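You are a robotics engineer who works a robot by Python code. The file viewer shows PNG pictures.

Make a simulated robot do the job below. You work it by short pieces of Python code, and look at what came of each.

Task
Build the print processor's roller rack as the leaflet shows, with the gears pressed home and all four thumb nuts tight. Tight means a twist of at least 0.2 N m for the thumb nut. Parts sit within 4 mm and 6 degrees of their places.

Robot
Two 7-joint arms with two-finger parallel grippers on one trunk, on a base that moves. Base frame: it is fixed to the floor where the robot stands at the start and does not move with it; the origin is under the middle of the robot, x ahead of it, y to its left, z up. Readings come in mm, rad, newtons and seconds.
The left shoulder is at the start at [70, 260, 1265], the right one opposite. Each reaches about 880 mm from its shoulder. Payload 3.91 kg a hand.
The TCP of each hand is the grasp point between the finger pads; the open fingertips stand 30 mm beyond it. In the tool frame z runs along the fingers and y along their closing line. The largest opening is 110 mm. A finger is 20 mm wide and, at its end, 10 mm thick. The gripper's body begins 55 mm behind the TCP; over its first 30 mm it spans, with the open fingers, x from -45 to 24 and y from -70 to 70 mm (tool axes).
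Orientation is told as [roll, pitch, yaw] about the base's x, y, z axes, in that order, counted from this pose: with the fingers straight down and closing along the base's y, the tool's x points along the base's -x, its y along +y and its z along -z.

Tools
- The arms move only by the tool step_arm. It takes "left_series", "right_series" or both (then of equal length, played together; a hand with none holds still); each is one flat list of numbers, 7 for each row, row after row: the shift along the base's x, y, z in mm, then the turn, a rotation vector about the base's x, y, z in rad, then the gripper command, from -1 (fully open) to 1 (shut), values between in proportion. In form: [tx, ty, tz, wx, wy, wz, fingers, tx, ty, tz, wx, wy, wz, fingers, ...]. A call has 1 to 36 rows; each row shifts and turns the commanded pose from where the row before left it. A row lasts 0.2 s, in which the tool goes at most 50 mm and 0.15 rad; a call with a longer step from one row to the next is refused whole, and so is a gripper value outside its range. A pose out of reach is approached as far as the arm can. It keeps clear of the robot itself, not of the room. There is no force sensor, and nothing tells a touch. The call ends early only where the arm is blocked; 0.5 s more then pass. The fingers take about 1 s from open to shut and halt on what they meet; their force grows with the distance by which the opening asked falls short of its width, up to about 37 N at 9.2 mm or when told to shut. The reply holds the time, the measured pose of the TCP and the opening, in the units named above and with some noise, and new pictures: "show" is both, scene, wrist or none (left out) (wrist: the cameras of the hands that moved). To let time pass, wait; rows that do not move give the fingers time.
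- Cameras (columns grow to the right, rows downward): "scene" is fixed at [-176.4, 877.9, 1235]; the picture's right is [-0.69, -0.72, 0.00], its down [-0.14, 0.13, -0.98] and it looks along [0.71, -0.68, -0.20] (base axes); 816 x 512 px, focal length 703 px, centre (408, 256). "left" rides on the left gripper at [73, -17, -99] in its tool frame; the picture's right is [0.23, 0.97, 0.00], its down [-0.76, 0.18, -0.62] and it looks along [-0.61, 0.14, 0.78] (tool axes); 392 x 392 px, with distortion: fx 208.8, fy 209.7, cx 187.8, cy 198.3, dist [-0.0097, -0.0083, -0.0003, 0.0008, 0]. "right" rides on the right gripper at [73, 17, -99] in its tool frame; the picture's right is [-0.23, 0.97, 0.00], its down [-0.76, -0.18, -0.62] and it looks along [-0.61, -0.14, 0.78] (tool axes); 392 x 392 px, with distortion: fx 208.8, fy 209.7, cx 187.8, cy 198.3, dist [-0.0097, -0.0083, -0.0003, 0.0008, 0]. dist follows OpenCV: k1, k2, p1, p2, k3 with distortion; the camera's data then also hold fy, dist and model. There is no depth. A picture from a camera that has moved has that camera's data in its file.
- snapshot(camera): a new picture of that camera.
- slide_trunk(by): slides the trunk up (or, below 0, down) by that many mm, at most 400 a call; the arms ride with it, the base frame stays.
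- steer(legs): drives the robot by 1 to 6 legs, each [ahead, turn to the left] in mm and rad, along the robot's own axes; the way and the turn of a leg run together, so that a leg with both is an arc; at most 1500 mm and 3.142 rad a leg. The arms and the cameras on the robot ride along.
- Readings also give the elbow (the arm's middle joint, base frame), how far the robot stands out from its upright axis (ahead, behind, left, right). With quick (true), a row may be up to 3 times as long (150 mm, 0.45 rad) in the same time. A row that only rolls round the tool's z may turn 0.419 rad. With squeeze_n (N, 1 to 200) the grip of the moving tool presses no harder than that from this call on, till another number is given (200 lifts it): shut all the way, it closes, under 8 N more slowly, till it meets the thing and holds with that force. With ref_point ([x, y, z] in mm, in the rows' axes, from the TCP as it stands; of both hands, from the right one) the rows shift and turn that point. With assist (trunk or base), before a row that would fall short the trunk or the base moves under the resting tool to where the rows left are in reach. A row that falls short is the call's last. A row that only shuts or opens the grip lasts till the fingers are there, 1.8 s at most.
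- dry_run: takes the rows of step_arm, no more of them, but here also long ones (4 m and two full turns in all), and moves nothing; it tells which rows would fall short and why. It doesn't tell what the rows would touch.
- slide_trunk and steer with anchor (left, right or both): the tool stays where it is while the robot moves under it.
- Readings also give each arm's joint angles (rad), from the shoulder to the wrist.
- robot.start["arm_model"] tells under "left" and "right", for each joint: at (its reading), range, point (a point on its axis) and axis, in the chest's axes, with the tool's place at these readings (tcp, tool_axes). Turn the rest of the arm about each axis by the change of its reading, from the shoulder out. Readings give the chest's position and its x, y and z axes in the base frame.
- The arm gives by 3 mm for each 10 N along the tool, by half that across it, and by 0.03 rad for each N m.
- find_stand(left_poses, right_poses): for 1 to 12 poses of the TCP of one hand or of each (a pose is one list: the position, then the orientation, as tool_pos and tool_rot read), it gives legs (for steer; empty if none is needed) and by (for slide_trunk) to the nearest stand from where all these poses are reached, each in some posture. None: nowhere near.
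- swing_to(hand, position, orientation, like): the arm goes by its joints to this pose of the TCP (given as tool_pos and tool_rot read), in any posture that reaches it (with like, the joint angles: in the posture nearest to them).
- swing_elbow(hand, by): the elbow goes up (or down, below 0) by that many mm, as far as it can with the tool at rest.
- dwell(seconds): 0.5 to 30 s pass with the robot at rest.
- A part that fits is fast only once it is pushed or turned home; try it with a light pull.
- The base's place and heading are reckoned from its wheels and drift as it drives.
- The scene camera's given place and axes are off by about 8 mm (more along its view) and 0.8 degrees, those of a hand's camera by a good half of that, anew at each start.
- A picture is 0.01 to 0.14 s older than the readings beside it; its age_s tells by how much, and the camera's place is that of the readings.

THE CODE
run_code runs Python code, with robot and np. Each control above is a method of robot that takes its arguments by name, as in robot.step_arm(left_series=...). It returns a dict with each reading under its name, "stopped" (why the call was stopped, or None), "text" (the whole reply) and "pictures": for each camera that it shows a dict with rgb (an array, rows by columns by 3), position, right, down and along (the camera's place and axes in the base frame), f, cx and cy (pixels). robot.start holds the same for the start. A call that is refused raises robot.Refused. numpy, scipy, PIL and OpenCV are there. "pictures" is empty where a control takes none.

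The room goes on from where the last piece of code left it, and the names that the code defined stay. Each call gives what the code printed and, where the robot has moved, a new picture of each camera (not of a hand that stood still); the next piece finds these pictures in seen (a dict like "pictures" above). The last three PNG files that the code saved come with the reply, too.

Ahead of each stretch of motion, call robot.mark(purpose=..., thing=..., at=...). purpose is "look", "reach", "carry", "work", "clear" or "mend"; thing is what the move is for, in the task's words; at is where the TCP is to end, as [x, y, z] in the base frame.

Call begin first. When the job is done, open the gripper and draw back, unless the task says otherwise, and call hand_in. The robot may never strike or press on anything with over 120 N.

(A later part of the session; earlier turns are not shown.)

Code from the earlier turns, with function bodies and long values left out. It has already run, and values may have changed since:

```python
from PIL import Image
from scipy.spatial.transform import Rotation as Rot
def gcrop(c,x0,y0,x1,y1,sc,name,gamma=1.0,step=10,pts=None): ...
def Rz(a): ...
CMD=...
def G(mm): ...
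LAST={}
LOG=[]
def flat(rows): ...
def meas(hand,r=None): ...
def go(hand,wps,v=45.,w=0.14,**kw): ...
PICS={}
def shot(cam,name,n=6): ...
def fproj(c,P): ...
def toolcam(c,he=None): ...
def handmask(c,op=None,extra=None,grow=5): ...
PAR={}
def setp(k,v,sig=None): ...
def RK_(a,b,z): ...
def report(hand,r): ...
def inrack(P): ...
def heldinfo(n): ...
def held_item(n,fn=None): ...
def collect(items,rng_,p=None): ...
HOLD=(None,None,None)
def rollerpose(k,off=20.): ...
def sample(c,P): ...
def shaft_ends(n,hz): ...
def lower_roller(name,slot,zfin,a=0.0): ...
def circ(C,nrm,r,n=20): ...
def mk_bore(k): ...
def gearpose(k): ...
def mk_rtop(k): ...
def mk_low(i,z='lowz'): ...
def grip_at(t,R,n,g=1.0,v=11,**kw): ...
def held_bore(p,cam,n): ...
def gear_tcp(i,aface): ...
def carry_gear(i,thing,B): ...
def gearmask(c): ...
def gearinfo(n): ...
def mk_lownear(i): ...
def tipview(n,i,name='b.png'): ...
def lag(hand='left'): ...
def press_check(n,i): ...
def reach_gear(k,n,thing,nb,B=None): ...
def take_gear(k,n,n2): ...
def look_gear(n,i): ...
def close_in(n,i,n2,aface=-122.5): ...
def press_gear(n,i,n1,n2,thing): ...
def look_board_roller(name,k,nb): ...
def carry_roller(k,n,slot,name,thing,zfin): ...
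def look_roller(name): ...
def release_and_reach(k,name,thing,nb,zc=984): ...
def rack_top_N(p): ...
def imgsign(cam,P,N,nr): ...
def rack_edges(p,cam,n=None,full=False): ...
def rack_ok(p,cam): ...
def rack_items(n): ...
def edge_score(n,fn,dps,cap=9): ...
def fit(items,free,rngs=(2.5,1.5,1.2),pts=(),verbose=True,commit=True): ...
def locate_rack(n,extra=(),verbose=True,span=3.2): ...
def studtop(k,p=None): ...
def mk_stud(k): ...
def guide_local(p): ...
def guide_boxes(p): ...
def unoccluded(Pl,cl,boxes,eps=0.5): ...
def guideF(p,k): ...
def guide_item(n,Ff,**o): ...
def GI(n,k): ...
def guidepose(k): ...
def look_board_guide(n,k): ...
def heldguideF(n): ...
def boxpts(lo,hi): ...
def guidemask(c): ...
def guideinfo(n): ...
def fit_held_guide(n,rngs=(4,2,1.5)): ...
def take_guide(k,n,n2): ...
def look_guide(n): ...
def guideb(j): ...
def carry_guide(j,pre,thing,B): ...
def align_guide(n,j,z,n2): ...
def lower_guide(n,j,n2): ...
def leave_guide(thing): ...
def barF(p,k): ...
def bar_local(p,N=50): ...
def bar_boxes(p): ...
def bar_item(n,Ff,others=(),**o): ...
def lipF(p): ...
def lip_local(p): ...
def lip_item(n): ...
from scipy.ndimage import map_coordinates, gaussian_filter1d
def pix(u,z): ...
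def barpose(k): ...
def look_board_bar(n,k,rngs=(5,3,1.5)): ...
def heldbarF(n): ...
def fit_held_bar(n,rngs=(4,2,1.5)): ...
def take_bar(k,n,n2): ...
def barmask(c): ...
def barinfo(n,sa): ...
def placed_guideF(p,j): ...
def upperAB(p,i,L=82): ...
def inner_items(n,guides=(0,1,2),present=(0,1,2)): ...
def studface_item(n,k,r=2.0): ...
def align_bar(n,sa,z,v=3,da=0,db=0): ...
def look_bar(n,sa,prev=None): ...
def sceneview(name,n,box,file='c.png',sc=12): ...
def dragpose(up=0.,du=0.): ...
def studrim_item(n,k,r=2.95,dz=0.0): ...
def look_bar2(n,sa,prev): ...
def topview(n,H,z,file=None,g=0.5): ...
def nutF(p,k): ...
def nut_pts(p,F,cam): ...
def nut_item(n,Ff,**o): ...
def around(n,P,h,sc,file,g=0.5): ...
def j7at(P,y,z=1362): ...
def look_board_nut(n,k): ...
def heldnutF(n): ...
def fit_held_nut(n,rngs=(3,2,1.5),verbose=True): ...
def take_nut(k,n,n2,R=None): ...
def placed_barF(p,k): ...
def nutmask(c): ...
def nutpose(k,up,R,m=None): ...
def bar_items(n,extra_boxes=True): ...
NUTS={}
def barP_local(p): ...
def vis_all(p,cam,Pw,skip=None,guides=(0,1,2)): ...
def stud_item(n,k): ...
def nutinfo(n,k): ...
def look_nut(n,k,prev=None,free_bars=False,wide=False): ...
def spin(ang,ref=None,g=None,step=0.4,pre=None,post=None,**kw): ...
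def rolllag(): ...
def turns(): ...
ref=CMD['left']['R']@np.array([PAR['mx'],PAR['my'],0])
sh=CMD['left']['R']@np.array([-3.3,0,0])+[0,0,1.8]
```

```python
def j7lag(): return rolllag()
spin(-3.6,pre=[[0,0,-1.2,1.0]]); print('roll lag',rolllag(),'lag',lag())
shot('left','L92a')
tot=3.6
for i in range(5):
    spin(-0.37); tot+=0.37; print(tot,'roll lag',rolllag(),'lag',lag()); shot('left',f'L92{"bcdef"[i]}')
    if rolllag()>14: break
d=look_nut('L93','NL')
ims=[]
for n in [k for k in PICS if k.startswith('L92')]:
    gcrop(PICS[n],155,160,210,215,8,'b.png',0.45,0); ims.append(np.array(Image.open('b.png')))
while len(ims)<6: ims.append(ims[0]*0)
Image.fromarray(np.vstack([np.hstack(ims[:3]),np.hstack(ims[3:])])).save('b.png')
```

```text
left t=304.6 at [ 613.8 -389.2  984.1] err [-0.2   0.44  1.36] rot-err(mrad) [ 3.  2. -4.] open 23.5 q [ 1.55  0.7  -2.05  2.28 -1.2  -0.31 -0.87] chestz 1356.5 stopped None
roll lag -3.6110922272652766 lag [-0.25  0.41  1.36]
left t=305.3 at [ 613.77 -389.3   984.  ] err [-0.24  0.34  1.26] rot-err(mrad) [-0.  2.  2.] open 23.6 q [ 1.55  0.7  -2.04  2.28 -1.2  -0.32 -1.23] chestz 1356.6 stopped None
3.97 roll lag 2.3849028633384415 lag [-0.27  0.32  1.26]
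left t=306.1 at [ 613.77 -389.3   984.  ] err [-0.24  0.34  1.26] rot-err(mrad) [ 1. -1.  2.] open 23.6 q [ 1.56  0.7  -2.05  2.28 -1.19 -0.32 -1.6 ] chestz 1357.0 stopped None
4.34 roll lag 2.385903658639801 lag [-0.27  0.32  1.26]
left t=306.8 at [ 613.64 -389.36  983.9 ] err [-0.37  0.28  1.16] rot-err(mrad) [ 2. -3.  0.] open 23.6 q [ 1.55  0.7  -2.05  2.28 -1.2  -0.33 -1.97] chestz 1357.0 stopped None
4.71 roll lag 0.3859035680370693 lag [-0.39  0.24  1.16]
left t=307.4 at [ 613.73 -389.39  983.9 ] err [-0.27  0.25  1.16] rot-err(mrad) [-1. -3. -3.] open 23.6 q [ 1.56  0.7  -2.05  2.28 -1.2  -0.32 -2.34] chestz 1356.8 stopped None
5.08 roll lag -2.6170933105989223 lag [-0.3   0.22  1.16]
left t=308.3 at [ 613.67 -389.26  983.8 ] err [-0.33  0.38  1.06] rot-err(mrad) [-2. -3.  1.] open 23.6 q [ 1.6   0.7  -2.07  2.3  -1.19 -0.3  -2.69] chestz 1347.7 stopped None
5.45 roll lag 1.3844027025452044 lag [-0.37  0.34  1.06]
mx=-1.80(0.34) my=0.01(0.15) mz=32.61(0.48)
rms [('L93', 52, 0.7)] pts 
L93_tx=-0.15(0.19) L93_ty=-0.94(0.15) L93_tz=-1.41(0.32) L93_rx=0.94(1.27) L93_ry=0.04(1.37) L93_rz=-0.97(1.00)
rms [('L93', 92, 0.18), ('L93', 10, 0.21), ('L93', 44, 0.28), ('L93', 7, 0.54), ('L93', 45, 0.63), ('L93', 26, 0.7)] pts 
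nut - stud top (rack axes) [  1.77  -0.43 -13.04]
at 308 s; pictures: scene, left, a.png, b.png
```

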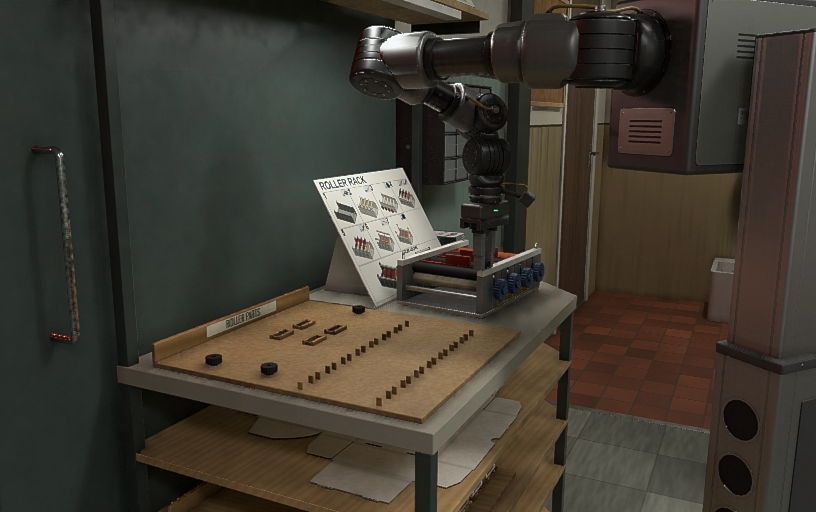

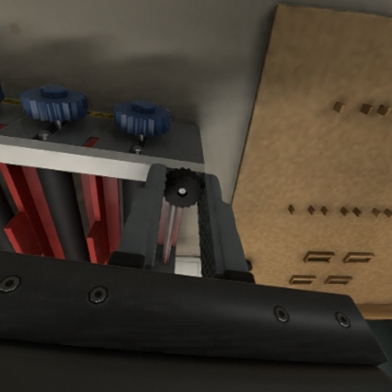

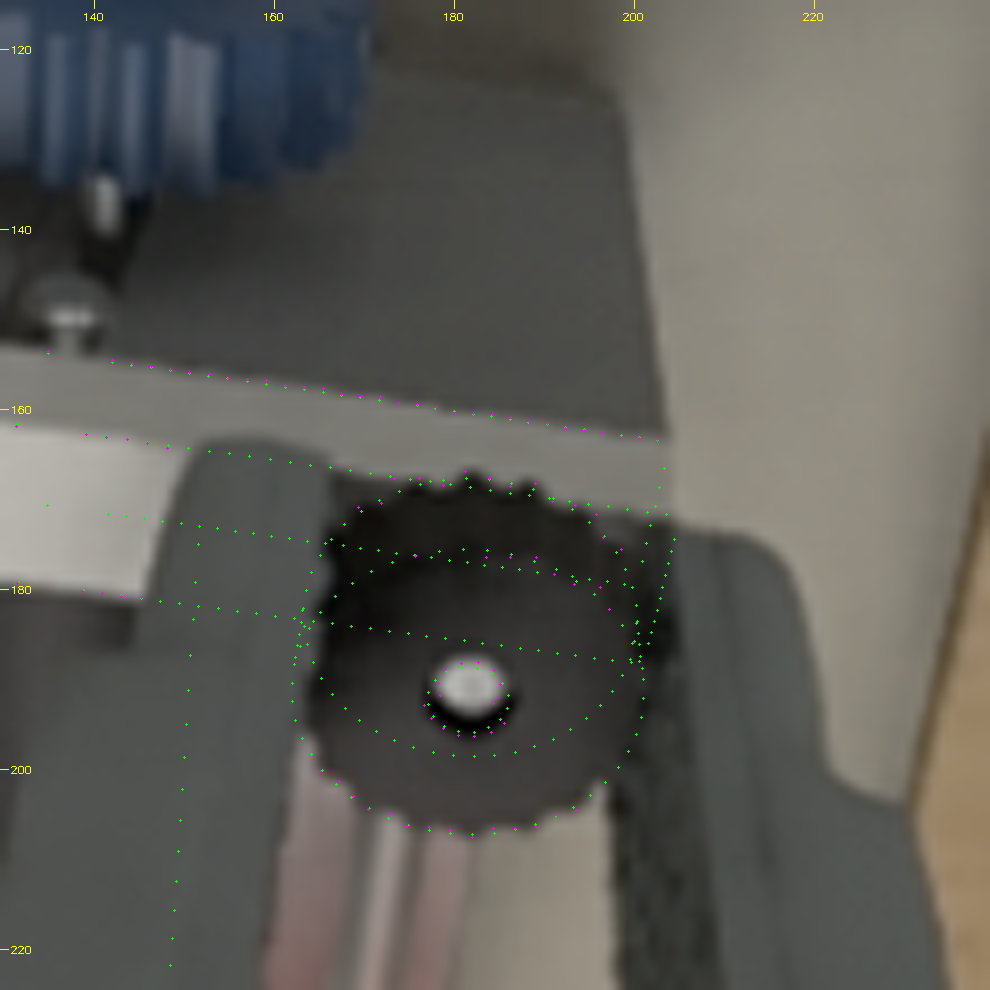

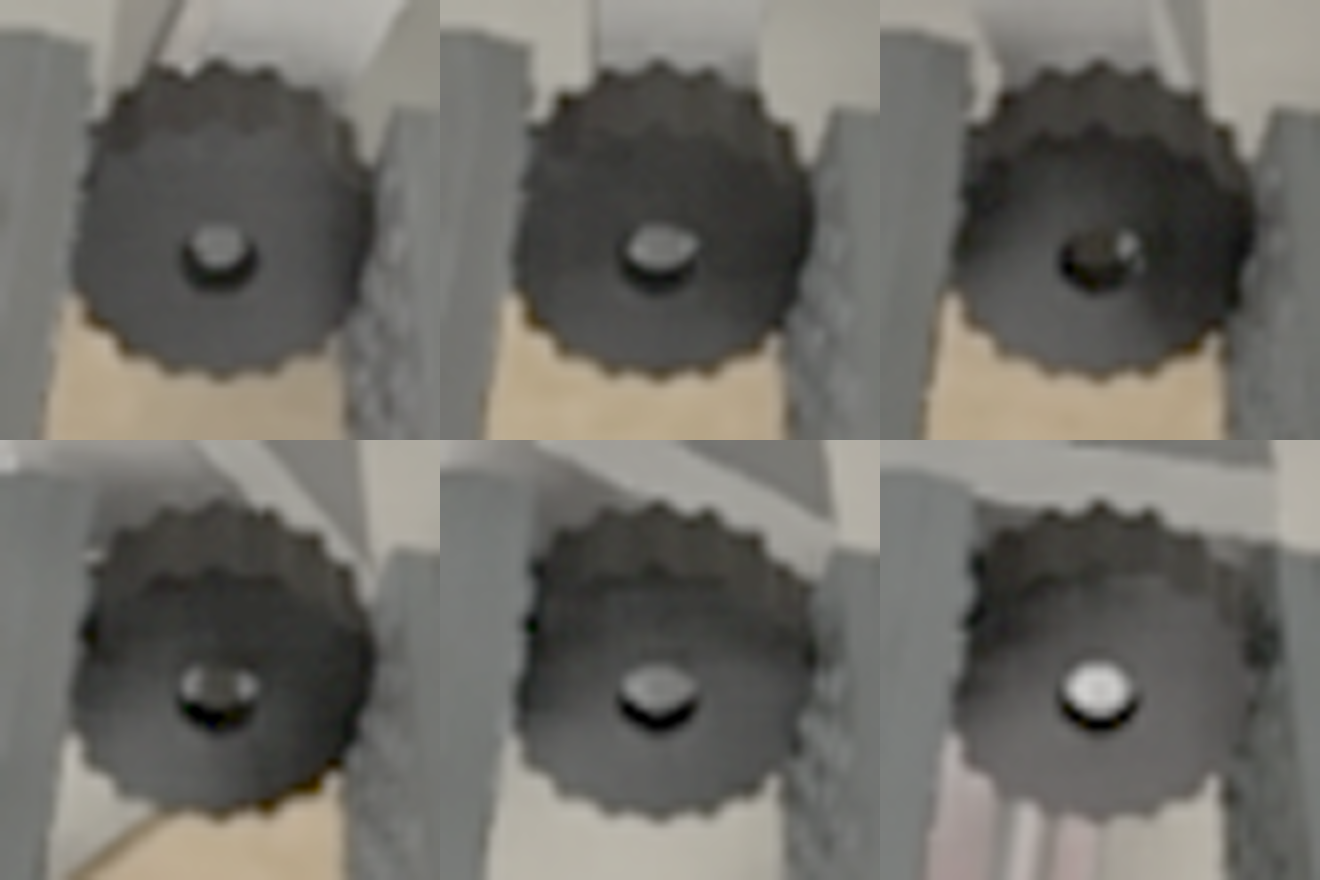

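```python
def rewind(ang=5.45,dz=0.0,sh=(0,0,0)):
    go('left',[(None,None,G(33))],quiet=True)
    s=np.array(sh,float)+[0,0,dz]
    spin(ang,g=G(33),step=0.415,pre=[[*s,G(33)]] if np.abs(s).max()>0 else None,post=[[0,0,0,1.0]])
def knurl(n):
    """phase (deg) of the knurl in the tool frame, from the far rim of the nut's top and the near lower rim"""
    c=PICS[n]; tc=toolcam(c); g=c['rgb'].astype(float).mean(2); out=[]
    for z,a0,a1 in[(PAR['mz']-PAR['nH'],135,225),(PAR['mz']-PAR['nB'],-50,40)]:
        a=np.radians(np.arange(a0,a1,1.)); rr=np.linspace(11.8,13.6,7)
        P=np.stack([PAR['mx']+np.outer(np.cos(a),rr),PAR['my']+np.outer(np.sin(a),rr),np.full((len(a),7),z)],-1).reshape(-1,3)
        uv=fproj(tc,P); v=map_coordinates(g,[uv[:,1],uv[:,0]],order=3).reshape(len(a),7).mean(1); v=v-gaussian_filter1d(v,10); v*=np.hanning(len(a))
        out.append({N:(round(abs((v*np.exp(-1j*N*(a-a.mean()))).sum())),round(float(np.degrees(np.angle(-(v*np.exp(-1j*N*(a-a.mean()))).sum()))/N),1)) for N in NT})
    return out
NT=(16,18,20,24)
for n in['L92a','L92b','L92f']: print(knurl(n))
def strip(ns,file='b.png'):
    ims=[]
    for n in ns:
        gcrop(PICS[n],155,160,210,215,8,file,0.45,0); ims.append(np.array(Image.open(file)))
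    while len(ims)%3: ims.append(ims[0]*0)
    Image.fromarray(np.vstack([np.hstack(ims[i:i+3]) for i in range(0,len(ims),3)])).save(file)
rewind(); shot('left','L94a'); ns=['L94a']
for i in range(3):
    spin(-5.45/3,pre=[[0,0,-0.6,1.0]] if i==0 else None); print('roll lag',rolllag(),'lag',lag()); ns.append(f'L94{"bcd"[i]}'); shot('left',ns[-1])
    if rolllag()>12: break
d=look_nut('L95','NL'); strip(ns)
for n in ns: print(knurl(n))
```

```text
[{16: (223, -6.7), 18: (260, -6.2), 20: (218, -5.8), 24: (49, -6.1)}, {16: (313, 7.9), 18: (355, 7.6), 20: (304, 7.2), 24: (77, 7.1)}]
[{16: (272, -7.7), 18: (325, -6.8), 20: (274, -6.1), 24: (58, -5.0)}, {16: (218, 6.7), 18: (274, 6.7), 20: (255, 6.4), 24: (70, 4.8)}]
[{16: (286, -5.7), 18: (375, -5.7), 20: (366, -5.4), 24: (151, -5.1)}, {16: (361, 7.2), 18: (415, 6.3), 20: (374, 5.5), 24: (142, 4.4)}]
left t=313.2 at [ 612.4  -388.38  985.  ] err [-1.6   1.27  2.26] rot-err(mrad) [ 1. -1.  1.] open 23.5 q [ 1.57  0.71 -2.04  2.29 -1.21 -0.31  2.75] chestz 1352.8 stopped None
left t=314.9 at [ 613.65 -389.04  984.7 ] err [-0.36  0.6   2.56] rot-err(mrad) [ 1. -6.  4.] open 23.5 q [ 1.58  0.7  -2.04  2.31 -1.22 -0.3   0.96] chestz 1345.1 stopped None
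roll lag 4.2348646369164245 lag [-0.42  0.56  2.56]
left t=316.3 at [ 611.84 -389.34  985.  ] err [-2.17  0.3   2.86] rot-err(mrad) [-2. -4.  5.] open 23.5 q [ 1.58  0.7  -2.03  2.3  -1.22 -0.3  -0.86] chestz 1345.6 stopped None
roll lag 4.723229325402824 lag [-2.19  0.08  2.86]
left t=317.7 at [ 611.6  -388.83  984.7 ] err [-2.41  0.81  2.56] rot-err(mrad) [-4. -1. -6.] open 23.5 q [ 1.57  0.71 -2.04  2.29 -1.2  -0.31 -2.71] chestz 1350.7 stopped None
roll lag -5.618086785705337 lag [-2.48  0.56  2.56]
mx=-1.51(0.33) my=0.06(0.15) mz=32.92(0.48)
rms [('L95', 49, 0.57)] pts 
L95_tx=0.31(0.19) L95_ty=-0.26(0.15) L95_tz=-0.88(0.31) L95_rx=0.26(1.26) L95_ry=0.19(1.37) L95_rz=1.52(0.99)
rms [('L95', 92, 0.17), ('L95', 10, 0.17), ('L95', 44, 0.29), ('L95', 7, 0.43), ('L95', 45, 0.63), ('L95', 27, 0.69)] pts 
nut - stud top (rack axes) [  1.25  -0.13 -12.84]
[{16: (120, 10.0), 18: (141, 9.4), 20: (123, 8.9), 24: (34, -6.7)}, {16: (188, -7.1), 18: (225, -5.6), 20: (200, -4.5), 24: (69, -2.5)}]
[{16: (269, -3.2), 18: (297, -2.8), 20: (236, -2.5), 24: (30, -2.0)}, {16: (214, -7.6), 18: (218, -7.3), 20: (197, -7.2), 24: (119, -7.1)}]
[{16: (229, -4.0), 18: (260, -3.6), 20: (211, -3.4), 24: (34, -2.5)}, {16: (238, -9.5), 18: (317, -8.2), 20: (304, -7.1), 24: (101, -5.7)}]
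[{16: (375, -3.6), 18: (419, -3.8), 20: (351, -3.9), 24: (131, -5.5)}, {16: (322, -9.1), 18: (371, -8.0), 20: (336, -7.2), 24: (123, -6.1)}]
at 318 s; pictures: scene, a.png, b.png
```

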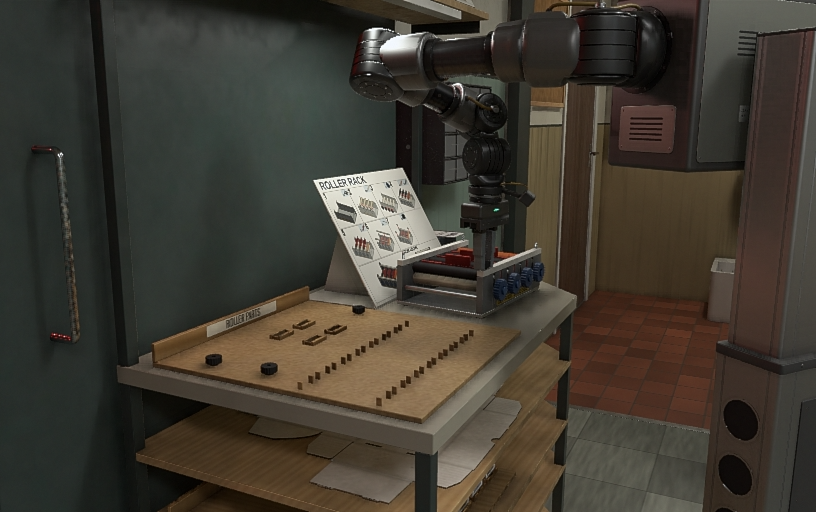

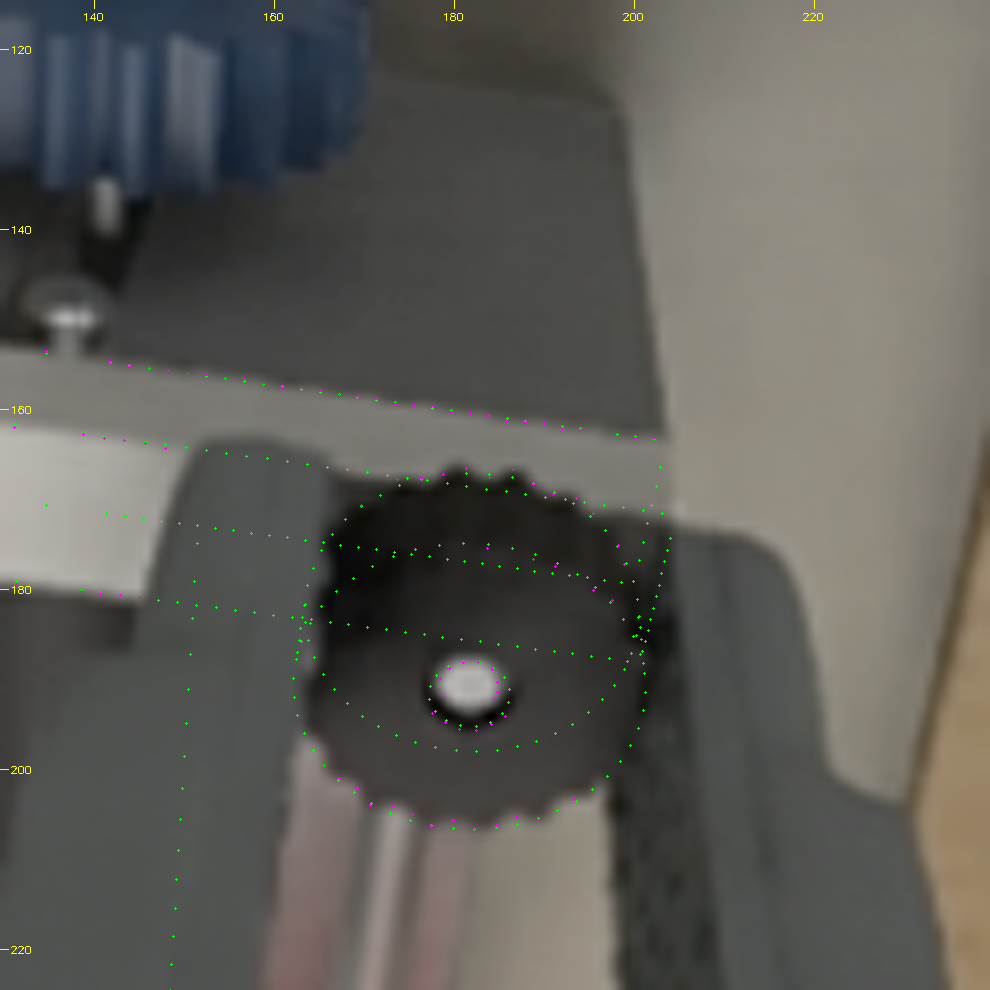

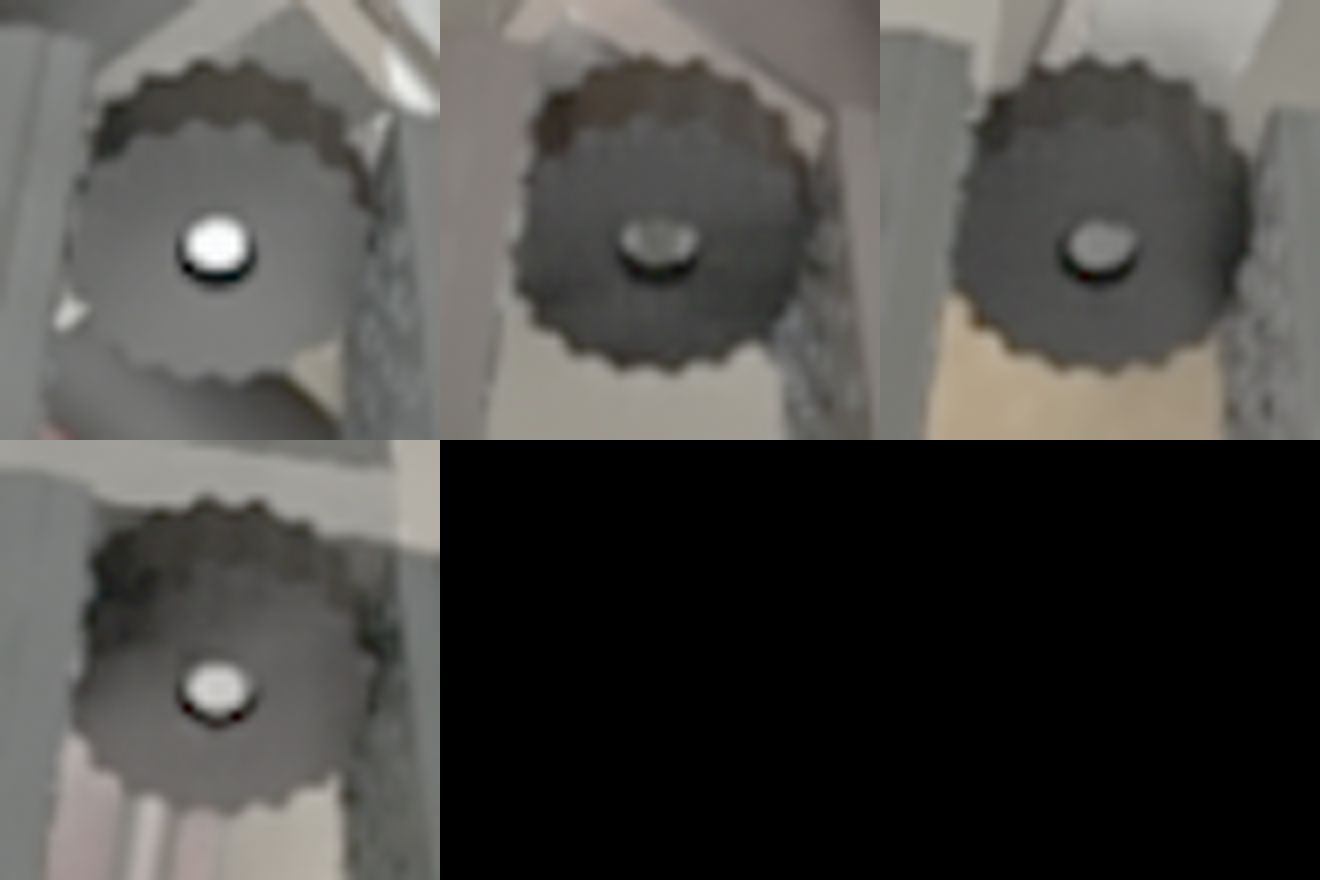

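```python
NT=(18,)
def kphase(n): 
    k=knurl(n); return k[0][18],k[1][18]
def stroke(tag,parts=3,ang=5.45,dz=0.):
    ns=[tag+'a']; shot('left',ns[0]); print('knurl',kphase(ns[0]))
    for i in range(parts):
        spin(-ang/parts,step=0.415,pre=[[0,0,dz,1.0]] if (i==0 and dz) else None); ns.append(tag+'bcdefghijk'[i]); shot('left',ns[-1])
        print('  roll lag',round(rolllag(),1),'lag',lag(),'knurl',kphase(ns[-1]))
        if rolllag()>12: break
    strip(ns); return ns
rewind(); ns=stroke('L96',4)
```

```text
left t=322.6 at [ 614.01 -389.49  983.  ] err [0.01 0.15 0.86] rot-err(mrad) [ 1. -1.  2.] open 23.8 q [ 1.55  0.71 -2.01  2.29 -1.23 -0.3   2.75] chestz 1349.9 stopped None
knurl ((136, -5.8), (346, -1.3))
left t=323.9 at [ 614.01 -389.49  982.8 ] err [0.01 0.15 0.66] rot-err(mrad) [ 2. -4. -7.] open 23.7 q [ 1.55  0.7  -2.02  2.29 -1.22 -0.32  1.38] chestz 1352.5 stopped None
  roll lag -6.9 lag [-0.    0.15  0.66] knurl ((188, 4.3), (274, -0.8))
left t=325.2 at [ 614.01 -389.49  982.6 ] err [0.01 0.15 0.46] rot-err(mrad) [-4. -4. -4.] open 23.7 q [ 1.55  0.71 -2.01  2.29 -1.23 -0.31  0.02] chestz 1350.1 stopped None
  roll lag -3.6 lag [-0.    0.15  0.46] knurl ((195, 3.3), (349, -2.5))
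left t=326.3 at [ 613.77 -389.3   982.  ] err [-0.24  0.34 -0.14] rot-err(mrad) [-1. -2. -4.] open 23.5 q [ 1.54  0.71 -2.03  2.28 -1.21 -0.32 -1.35] chestz 1355.6 stopped None
  roll lag -4.1 lag [-0.27  0.32 -0.14] knurl ((354, 2.7), (289, -2.7))
left t=327.7 at [ 613.86 -389.33  981.8 ] err [-0.14  0.31 -0.34] rot-err(mrad) [ -3.  -1. -12.] open 23.5 q [ 1.55  0.71 -2.04  2.28 -1.2  -0.32 -2.72] chestz 1355.3 stopped None
  roll lag -11.6 lag [-0.17  0.29 -0.34] knurl ((246, 0.5), (402, -3.1))
at 328 s; pictures: scene, b.png
```

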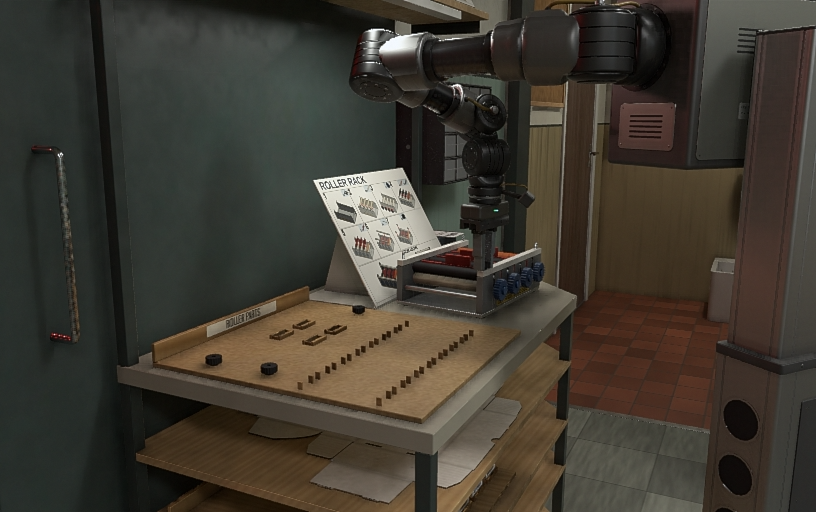

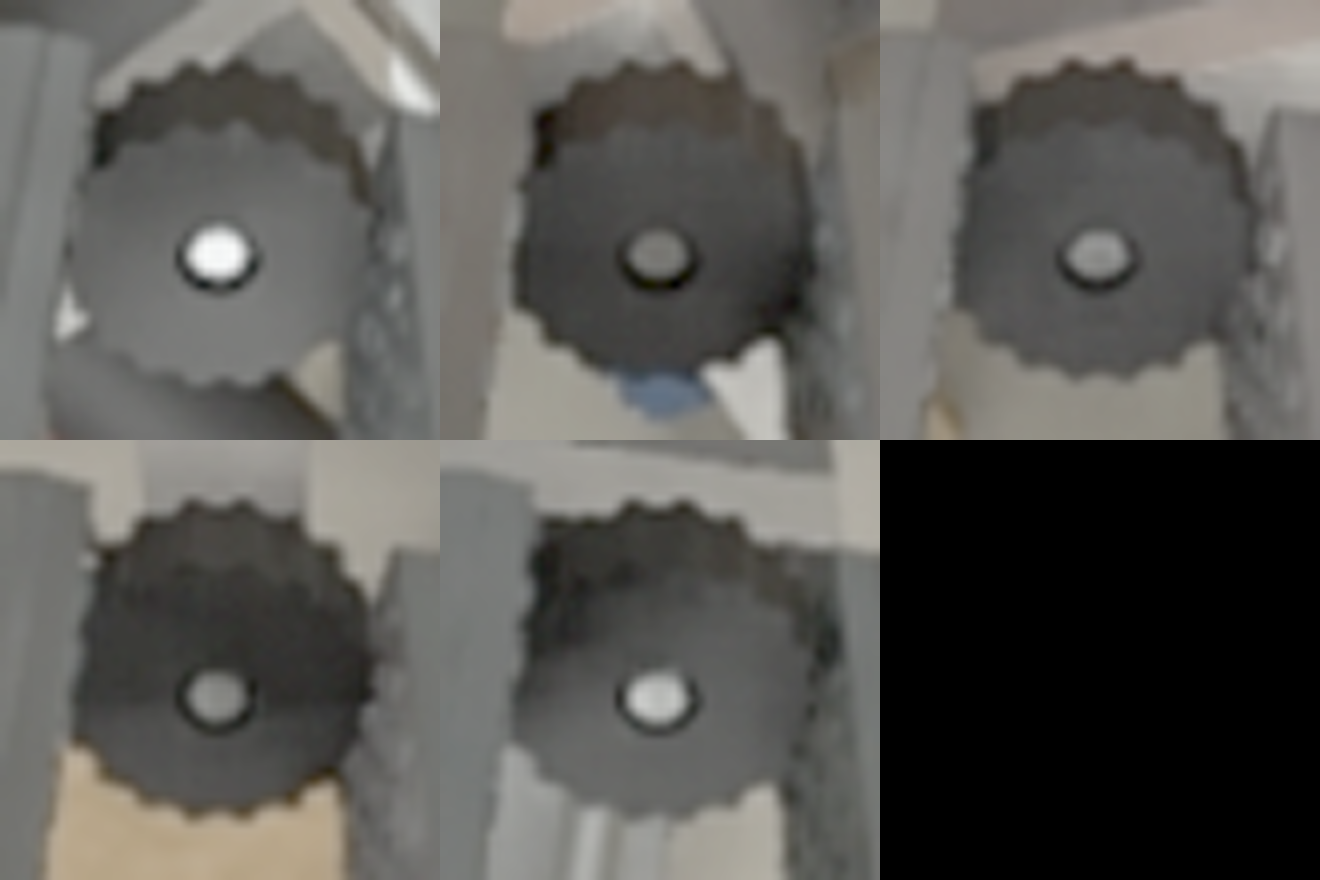

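```python
S=shot('scene','S16',12); gcrop(S,460,235,510,285,18,'c.png',0.6,10)
d=look_nut('L97','NL')
def studgauge(n):
    """height of the stud's face above the nut's top, from parallax in the hand picture"""
    setp('gz_',0,3); setp('gy_',0,0.3)
    def fn(p,cam,n_=None):
        O,R=heldnutF(n)(p); return circ(O+R@np.array([0,p['gy_'],p['nH']+p['gz_']]),R[:,2],2.1,24)
    PAR['gz_']=GZ0.get(n,0)
    def ok(p,cam):
        O,R=heldnutF(n)(p); Pl=(fn(p,cam)[0]-O)@R; cl=(cam['position']-O)@R; t=(p['nH']-Pl[:,2])/(cl[2]-Pl[:,2]); Q=Pl+t[:,None]*(cl-Pl); return (np.hypot(Q[:,0],Q[:,1])<2.7)|(t<0)
    fit([nut_item(n,heldnutF(n),mask=handmask(PICS[n],grow=3))],['mx','my'],rngs=(2.5,1.5),verbose=False)
    fit([(n,fn,dict(nomask=True,minG=4,ok=ok))],['gz_','gy_'],rngs=(1.5,1.2,1.2),verbose=False); return round(PAR['gz_'],2)
GZ0={'L89c':-4,'L90':-2.5,'L91':-2.5,'L93':-1.5,'L94a':-1.5,'L95':-0.7,'L96a':-0.7}
for n in['L89c','L90','L91','L93','L94a','L95','L96a','L97']: print(n,studgauge(n))
```

```text
mx=-1.62(0.34) my=0.03(0.17) mz=32.82(0.48)
rms [('L97', 48, 0.78)] pts 
L97_tx=-0.22(0.19) L97_ty=-1.16(0.15) L97_tz=-0.21(0.31) L97_rx=-0.24(1.27) L97_ry=0.06(1.38) L97_rz=1.62(1.01)
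rms [('L97', 86, 0.22), ('L97', 10, 0.23), ('L97', 44, 0.3), ('L97', 7, 0.58), ('L97', 44, 0.69), ('L97', 28, 0.89)] pts 
nut - stud top (rack axes) [  1.73  -0.25 -14.67]
L89c -3.61
L90 -2.51
L91 -2.51
L93 -1.7
L94a -1.83
L95 -1.21
L96a -0.99
L97 -0.05
at 328 s; pictures: c.png, a.png
```

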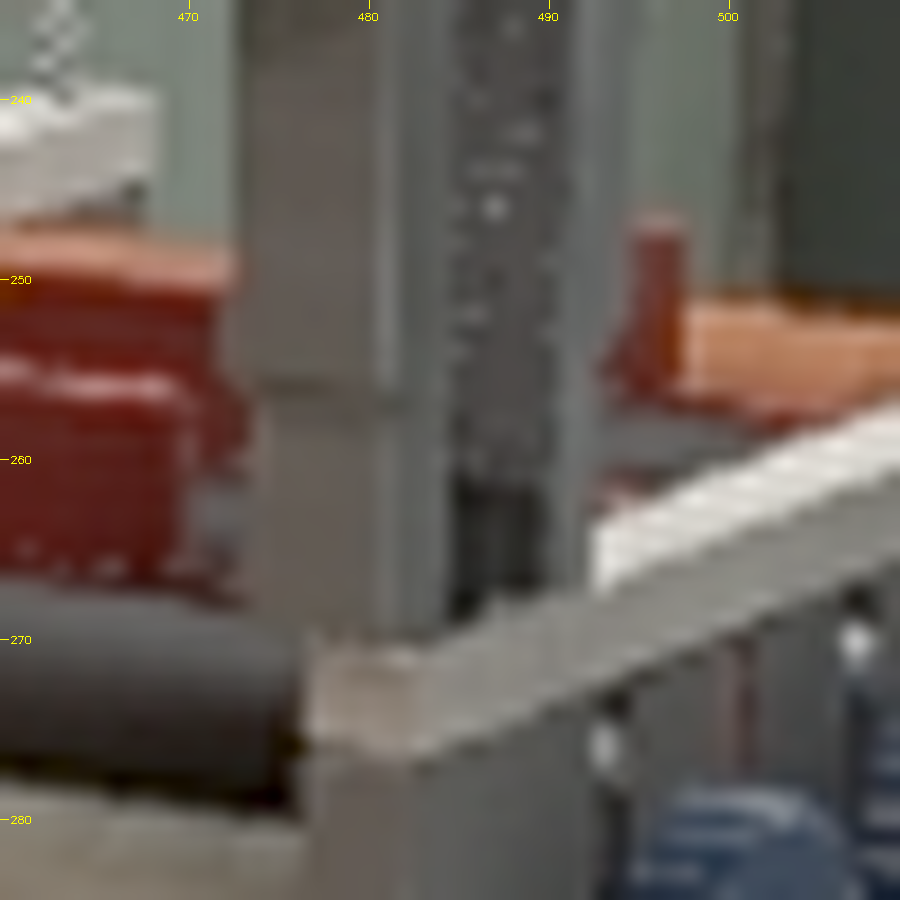

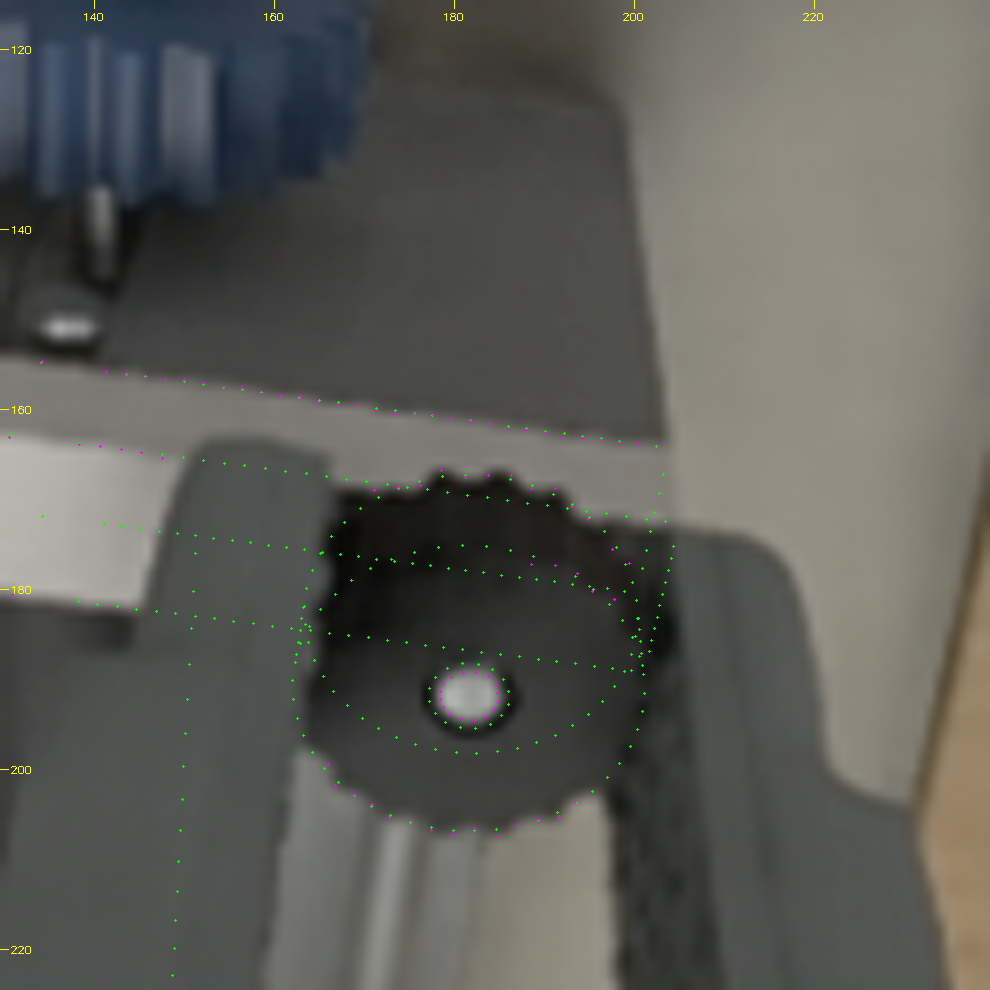

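```python
def stroke2(tag,steps,dz=0.):
    ns=[tag+'a']; shot('left',ns[0]); k0=kphase(ns[0])[1][1]; print('knurl',kphase(ns[0]))
    for i,s in enumerate(steps):
        spin(-np.radians(s),step=0.415,pre=[[0,0,dz,1.0]] if (i==0 and dz) else None); ns.append(tag+'bcdefghijk'[i]); shot('left',ns[-1])
        k=kphase(ns[-1]); dk=(k[1][1]-k0+10)%20-10; k0=k[1][1]
        print('  roll lag',round(rolllag(),1),'lag',lag(),'knurl',k,'slip',round(dk,1),'gauge',studgauge(ns[-1]))
        if rolllag()>12 or abs(dk)>3.5: break
    strip(ns); return ns
rewind(dz=0.8); ns=stroke2('L98',[70,70,70,50,50])
```

```text
left t=333.1 at [ 612.61 -388.67  983.4 ] err [-1.39  0.98  0.46] rot-err(mrad) [ 3. -1. -0.] open 23.4 q [ 1.54  0.72 -1.99  2.29 -1.25 -0.3   2.75] chestz 1349.8 stopped None
knurl ((63, -0.8), (143, 2.8))
left t=334.1 at [ 612.58 -388.76  983.3 ] err [-1.42  0.88  0.36] rot-err(mrad) [-1. -0. -2.] open 23.3 q [ 1.52  0.72 -1.97  2.29 -1.26 -0.31  1.53] chestz 1351.6 stopped None
  roll lag -1.7 lag [-1.51  0.73  0.36] knurl ((170, -9.4), (112, 3.0)) slip 0.2 gauge 0.11
left t=335.2 at [ 612.33 -388.56  983.1 ] err [-1.67  1.08  0.16] rot-err(mrad) [ 2. -3. -5.] open 23.6 q [ 1.55  0.71 -1.99  2.3  -1.25 -0.3   0.32] chestz 1347.0 stopped None
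  roll lag -5.0 lag [-1.77  0.9   0.16] knurl ((201, 7.8), (335, 2.7)) slip -0.3 gauge 0.43
left t=336.2 at [ 612.62 -388.35  983.  ] err [-1.38  1.29  0.06] rot-err(mrad) [ 0. -2. -3.] open 23.6 q [ 1.52  0.72 -1.98  2.29 -1.26 -0.32 -0.92] chestz 1352.8 stopped None
  roll lag -3.4 lag [-1.51  1.14  0.06] knurl ((272, 7.6), (240, 2.8)) slip 0.1 gauge 0.6
left t=337.3 at [ 612.72 -388.38  982.9 ] err [-1.29  1.26 -0.04] rot-err(mrad) [-6. -0.  4.] open 23.6 q [ 1.56  0.72 -2.    2.31 -1.24 -0.3  -1.77] chestz 1345.0 stopped None
  roll lag 4.3 lag [-1.41  1.12 -0.04] knurl ((318, 6.7), (252, 2.3)) slip -0.5 gauge 0.67
left t=338.4 at [ 612.24 -388.53  983.3 ] err [-1.77  1.11  0.36] rot-err(mrad) [-3.  2. -0.] open 24.2 q [ 1.56  0.71 -2.01  2.3  -1.23 -0.29 -2.65] chestz 1344.4 stopped None
  roll lag -0.1 lag [-1.87  0.93  0.36] knurl ((130, -7.9), (246, 9.2)) slip 6.9 gauge 0.45
at 338 s; pictures: scene, b.png
```

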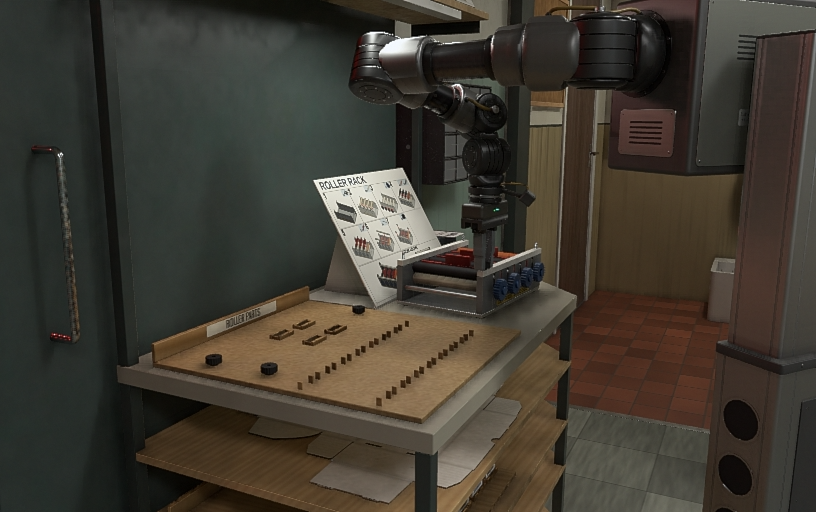

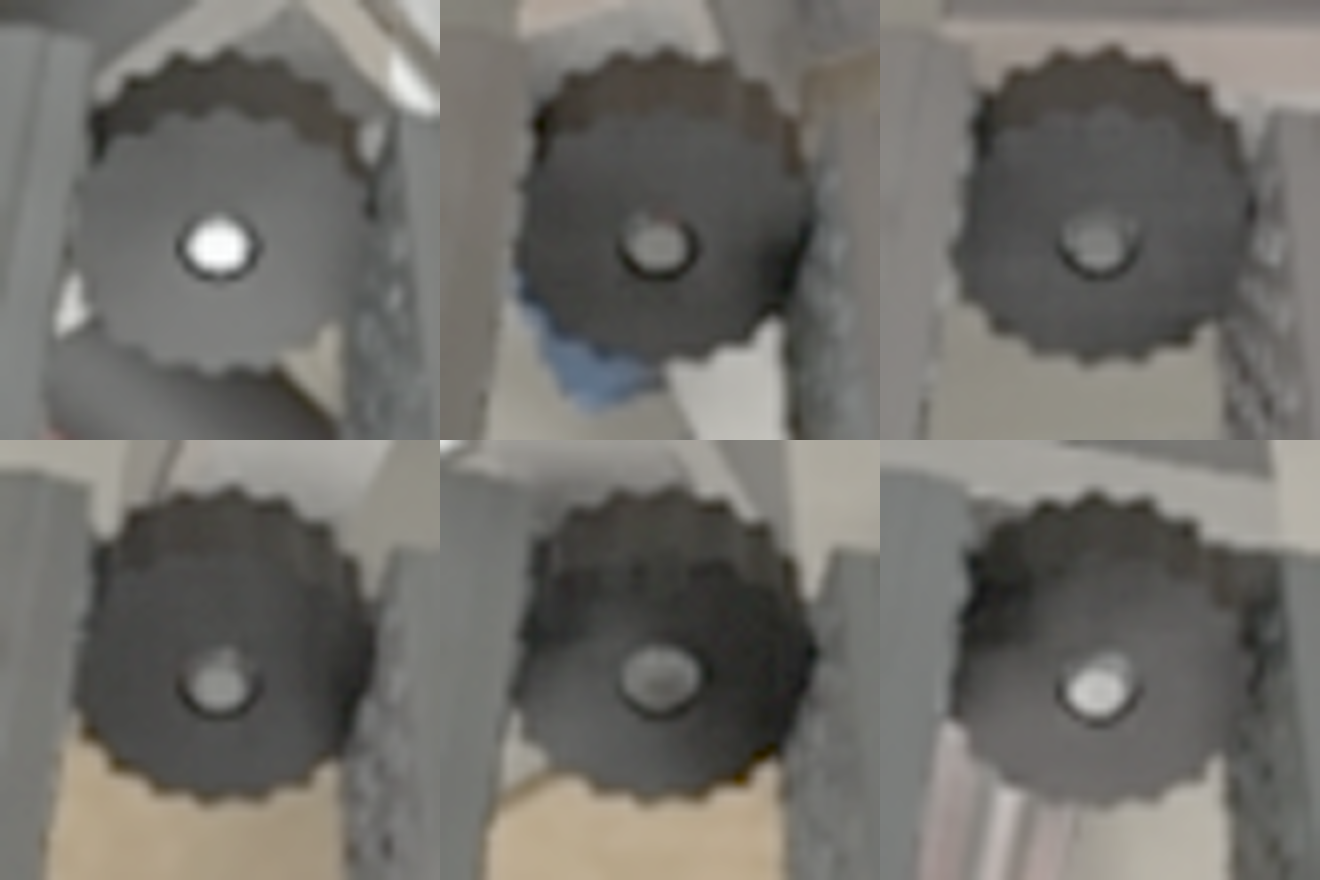

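```python
def nudge(n,ang,**kw):
    q0=LAST['r']['left_joint angles'][6]; spin(-ang,**kw); shot('left',n,10)
    print('  cmd deg',round(np.degrees(ang),1),'j7 moved',round(np.degrees(q0-LAST['r']['left_joint angles'][6]),1),'roll lag',round(rolllag(),1),'knurl',kphase(n))
print(kphase('L98f'))
nudge('L99a',0.09); strip(['L98e','L98f','L99a'])
```

```text
((147, -9.1), (380, 8.8))
left t=339.3 at [ 612.15 -389.35  983.  ] err [-1.85  0.29  0.06] rot-err(mrad) [ 1.  4. -0.] open 24.7 q [ 1.56  0.71 -2.01  2.3  -1.24 -0.29 -2.74] chestz 1344.2 stopped None
  cmd deg 5.2 j7 moved 5.4 roll lag -0.1 knurl ((113, 1.0), (164, -5.9))
at 339 s; pictures: scene, left, b.png
```

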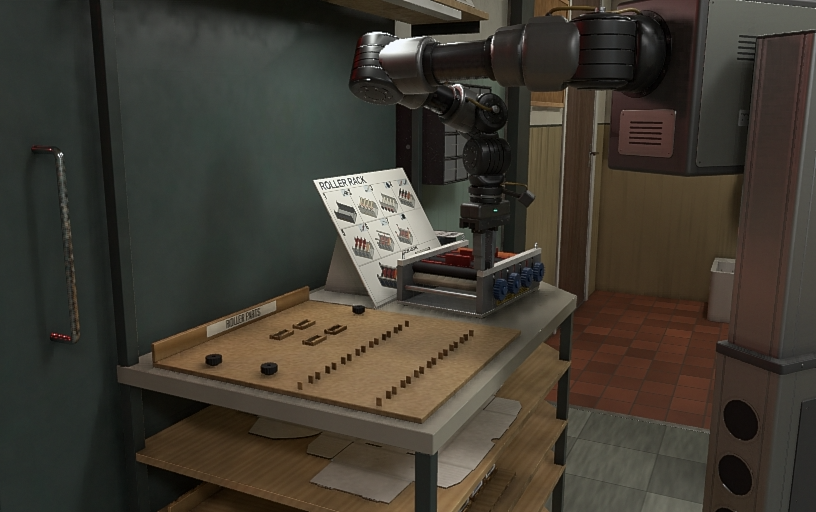

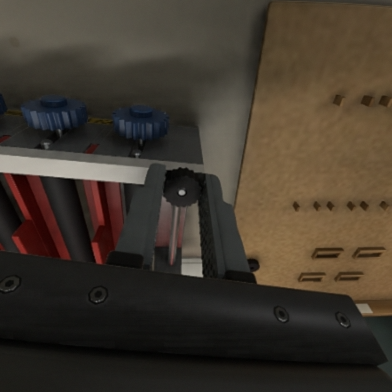

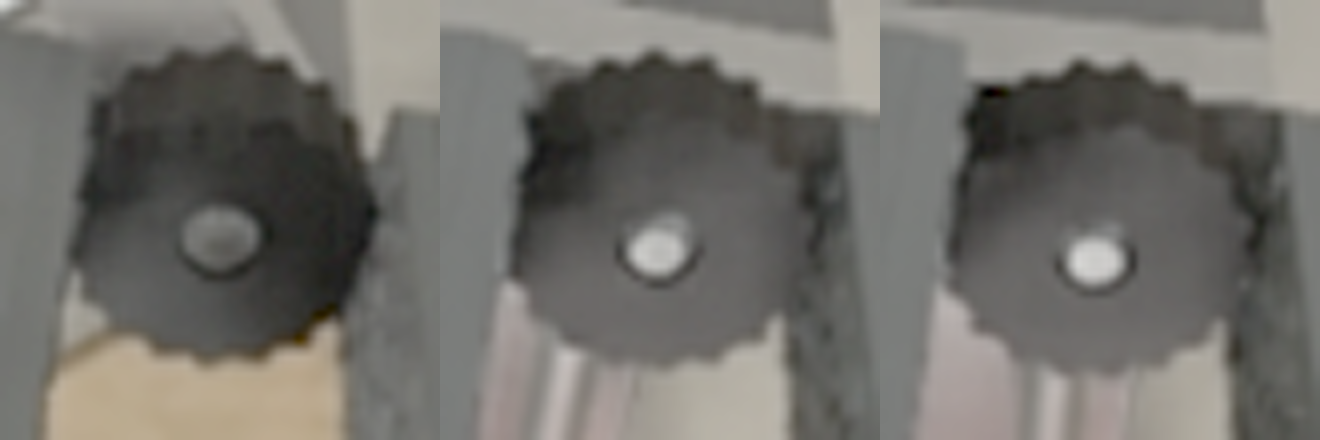

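```python
nudge('L99b',0.06,step=0.012); print(turns()); strip(['L98f','L99a','L99b'])
for i in range(2):
    c=robot.snapshot(camera='left'); print({k:v for k,v in c.items() if k in('left_tool_rot','left_joint angles','clock')})
```

```text
left t=340.9 at [ 612.56 -389.39  983.  ] err [-1.44  0.25  0.06] rot-err(mrad) [4. 5. 6.] open 24.8 q [ 1.56  0.72 -2.    2.3  -1.24 -0.29 -2.8 ] chestz 1344.5 stopped None
  cmd deg 3.4 j7 moved 3.1 roll lag 5.9 knurl ((275, -1.3), (254, -4.2))
["left joints allow a turn about the tool's z of: [0.175, -5.76]"]
{}
{}
at 341 s; pictures: scene, left, b.png
```

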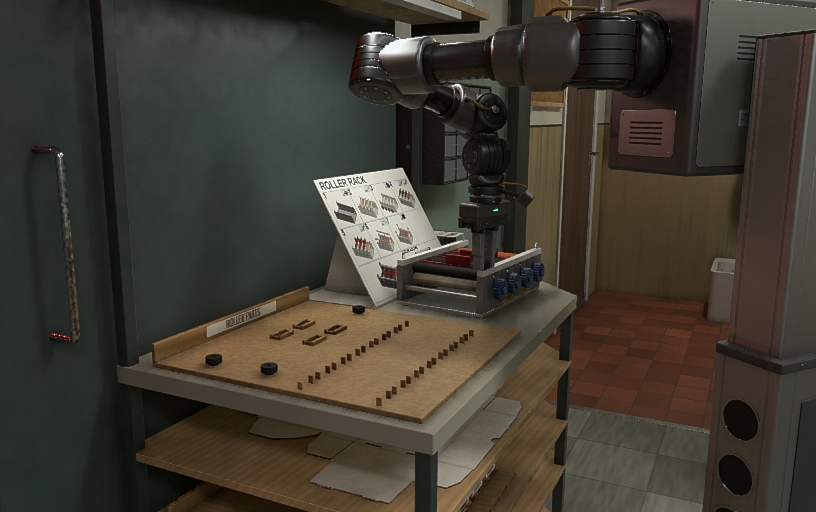

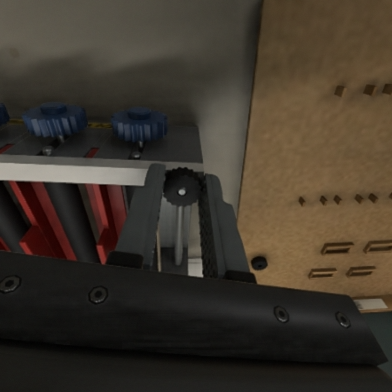

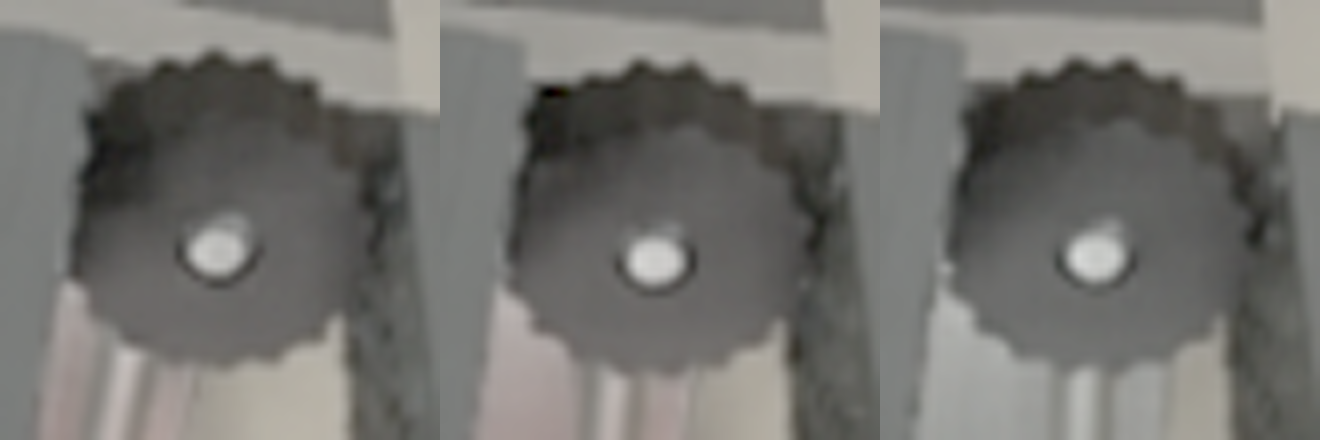

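```python
go('left',[(None,None,G(33))],quiet=True)
spin(1.4,g=G(33),step=0.415,post=[[0,0,0,1.0]],squeeze_n=200); shot('left','L100a',10); print('knurl',kphase('L100a'),'roll lag',rolllag())
ns=['L100a']
for i in range(3):
    ns.append('L100'+'bcd'[i]); nudge(ns[-1],np.radians(10),step=0.045)
strip(ns)
```

```text
left t=343.8 at [ 613.88 -388.7   984.5 ] err [-0.13  0.94  1.56] rot-err(mrad) [-1.  0. -3.] open 24.8 q [ 1.54  0.72 -1.98  2.29 -1.25 -0.3  -1.41] chestz 1349.6 stopped None
knurl ((179, 0.5), (194, -4.2)) roll lag -3.0934147023289063
left t=344.9 at [ 613.66 -388.73  984.4 ] err [-0.35  0.92  1.46] rot-err(mrad) [-3. -6.  9.] open 24.3 q [ 1.53  0.72 -1.98  2.3  -1.26 -0.31 -1.57] chestz 1349.6 stopped None
  cmd deg 10.0 j7 moved 8.9 roll lag 9.4 knurl ((124, 7.6), (174, 4.4))
left t=346.1 at [ 613.26 -390.39  984.5 ] err [-0.74 -0.75  1.56] rot-err(mrad) [-5. -6. 10.] open 22.9 q [ 1.53  0.72 -1.98  2.3  -1.26 -0.31 -1.74] chestz 1349.6 stopped None
  cmd deg 10.0 j7 moved 9.8 roll lag 10.0 knurl ((259, -3.1), (237, -5.3))
left t=347.2 at [ 613.46 -390.14  984.5 ] err [-0.54 -0.5   1.56] rot-err(mrad) [-2. -2. 11.] open 22.8 q [ 1.53  0.72 -1.97  2.3  -1.26 -0.31 -1.92] chestz 1349.6 stopped None
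  cmd deg 10.0 j7 moved 10.6 roll lag 10.5 knurl ((42, -3.4), (177, -4.1))
at 347 s; pictures: scene, left, b.png
```

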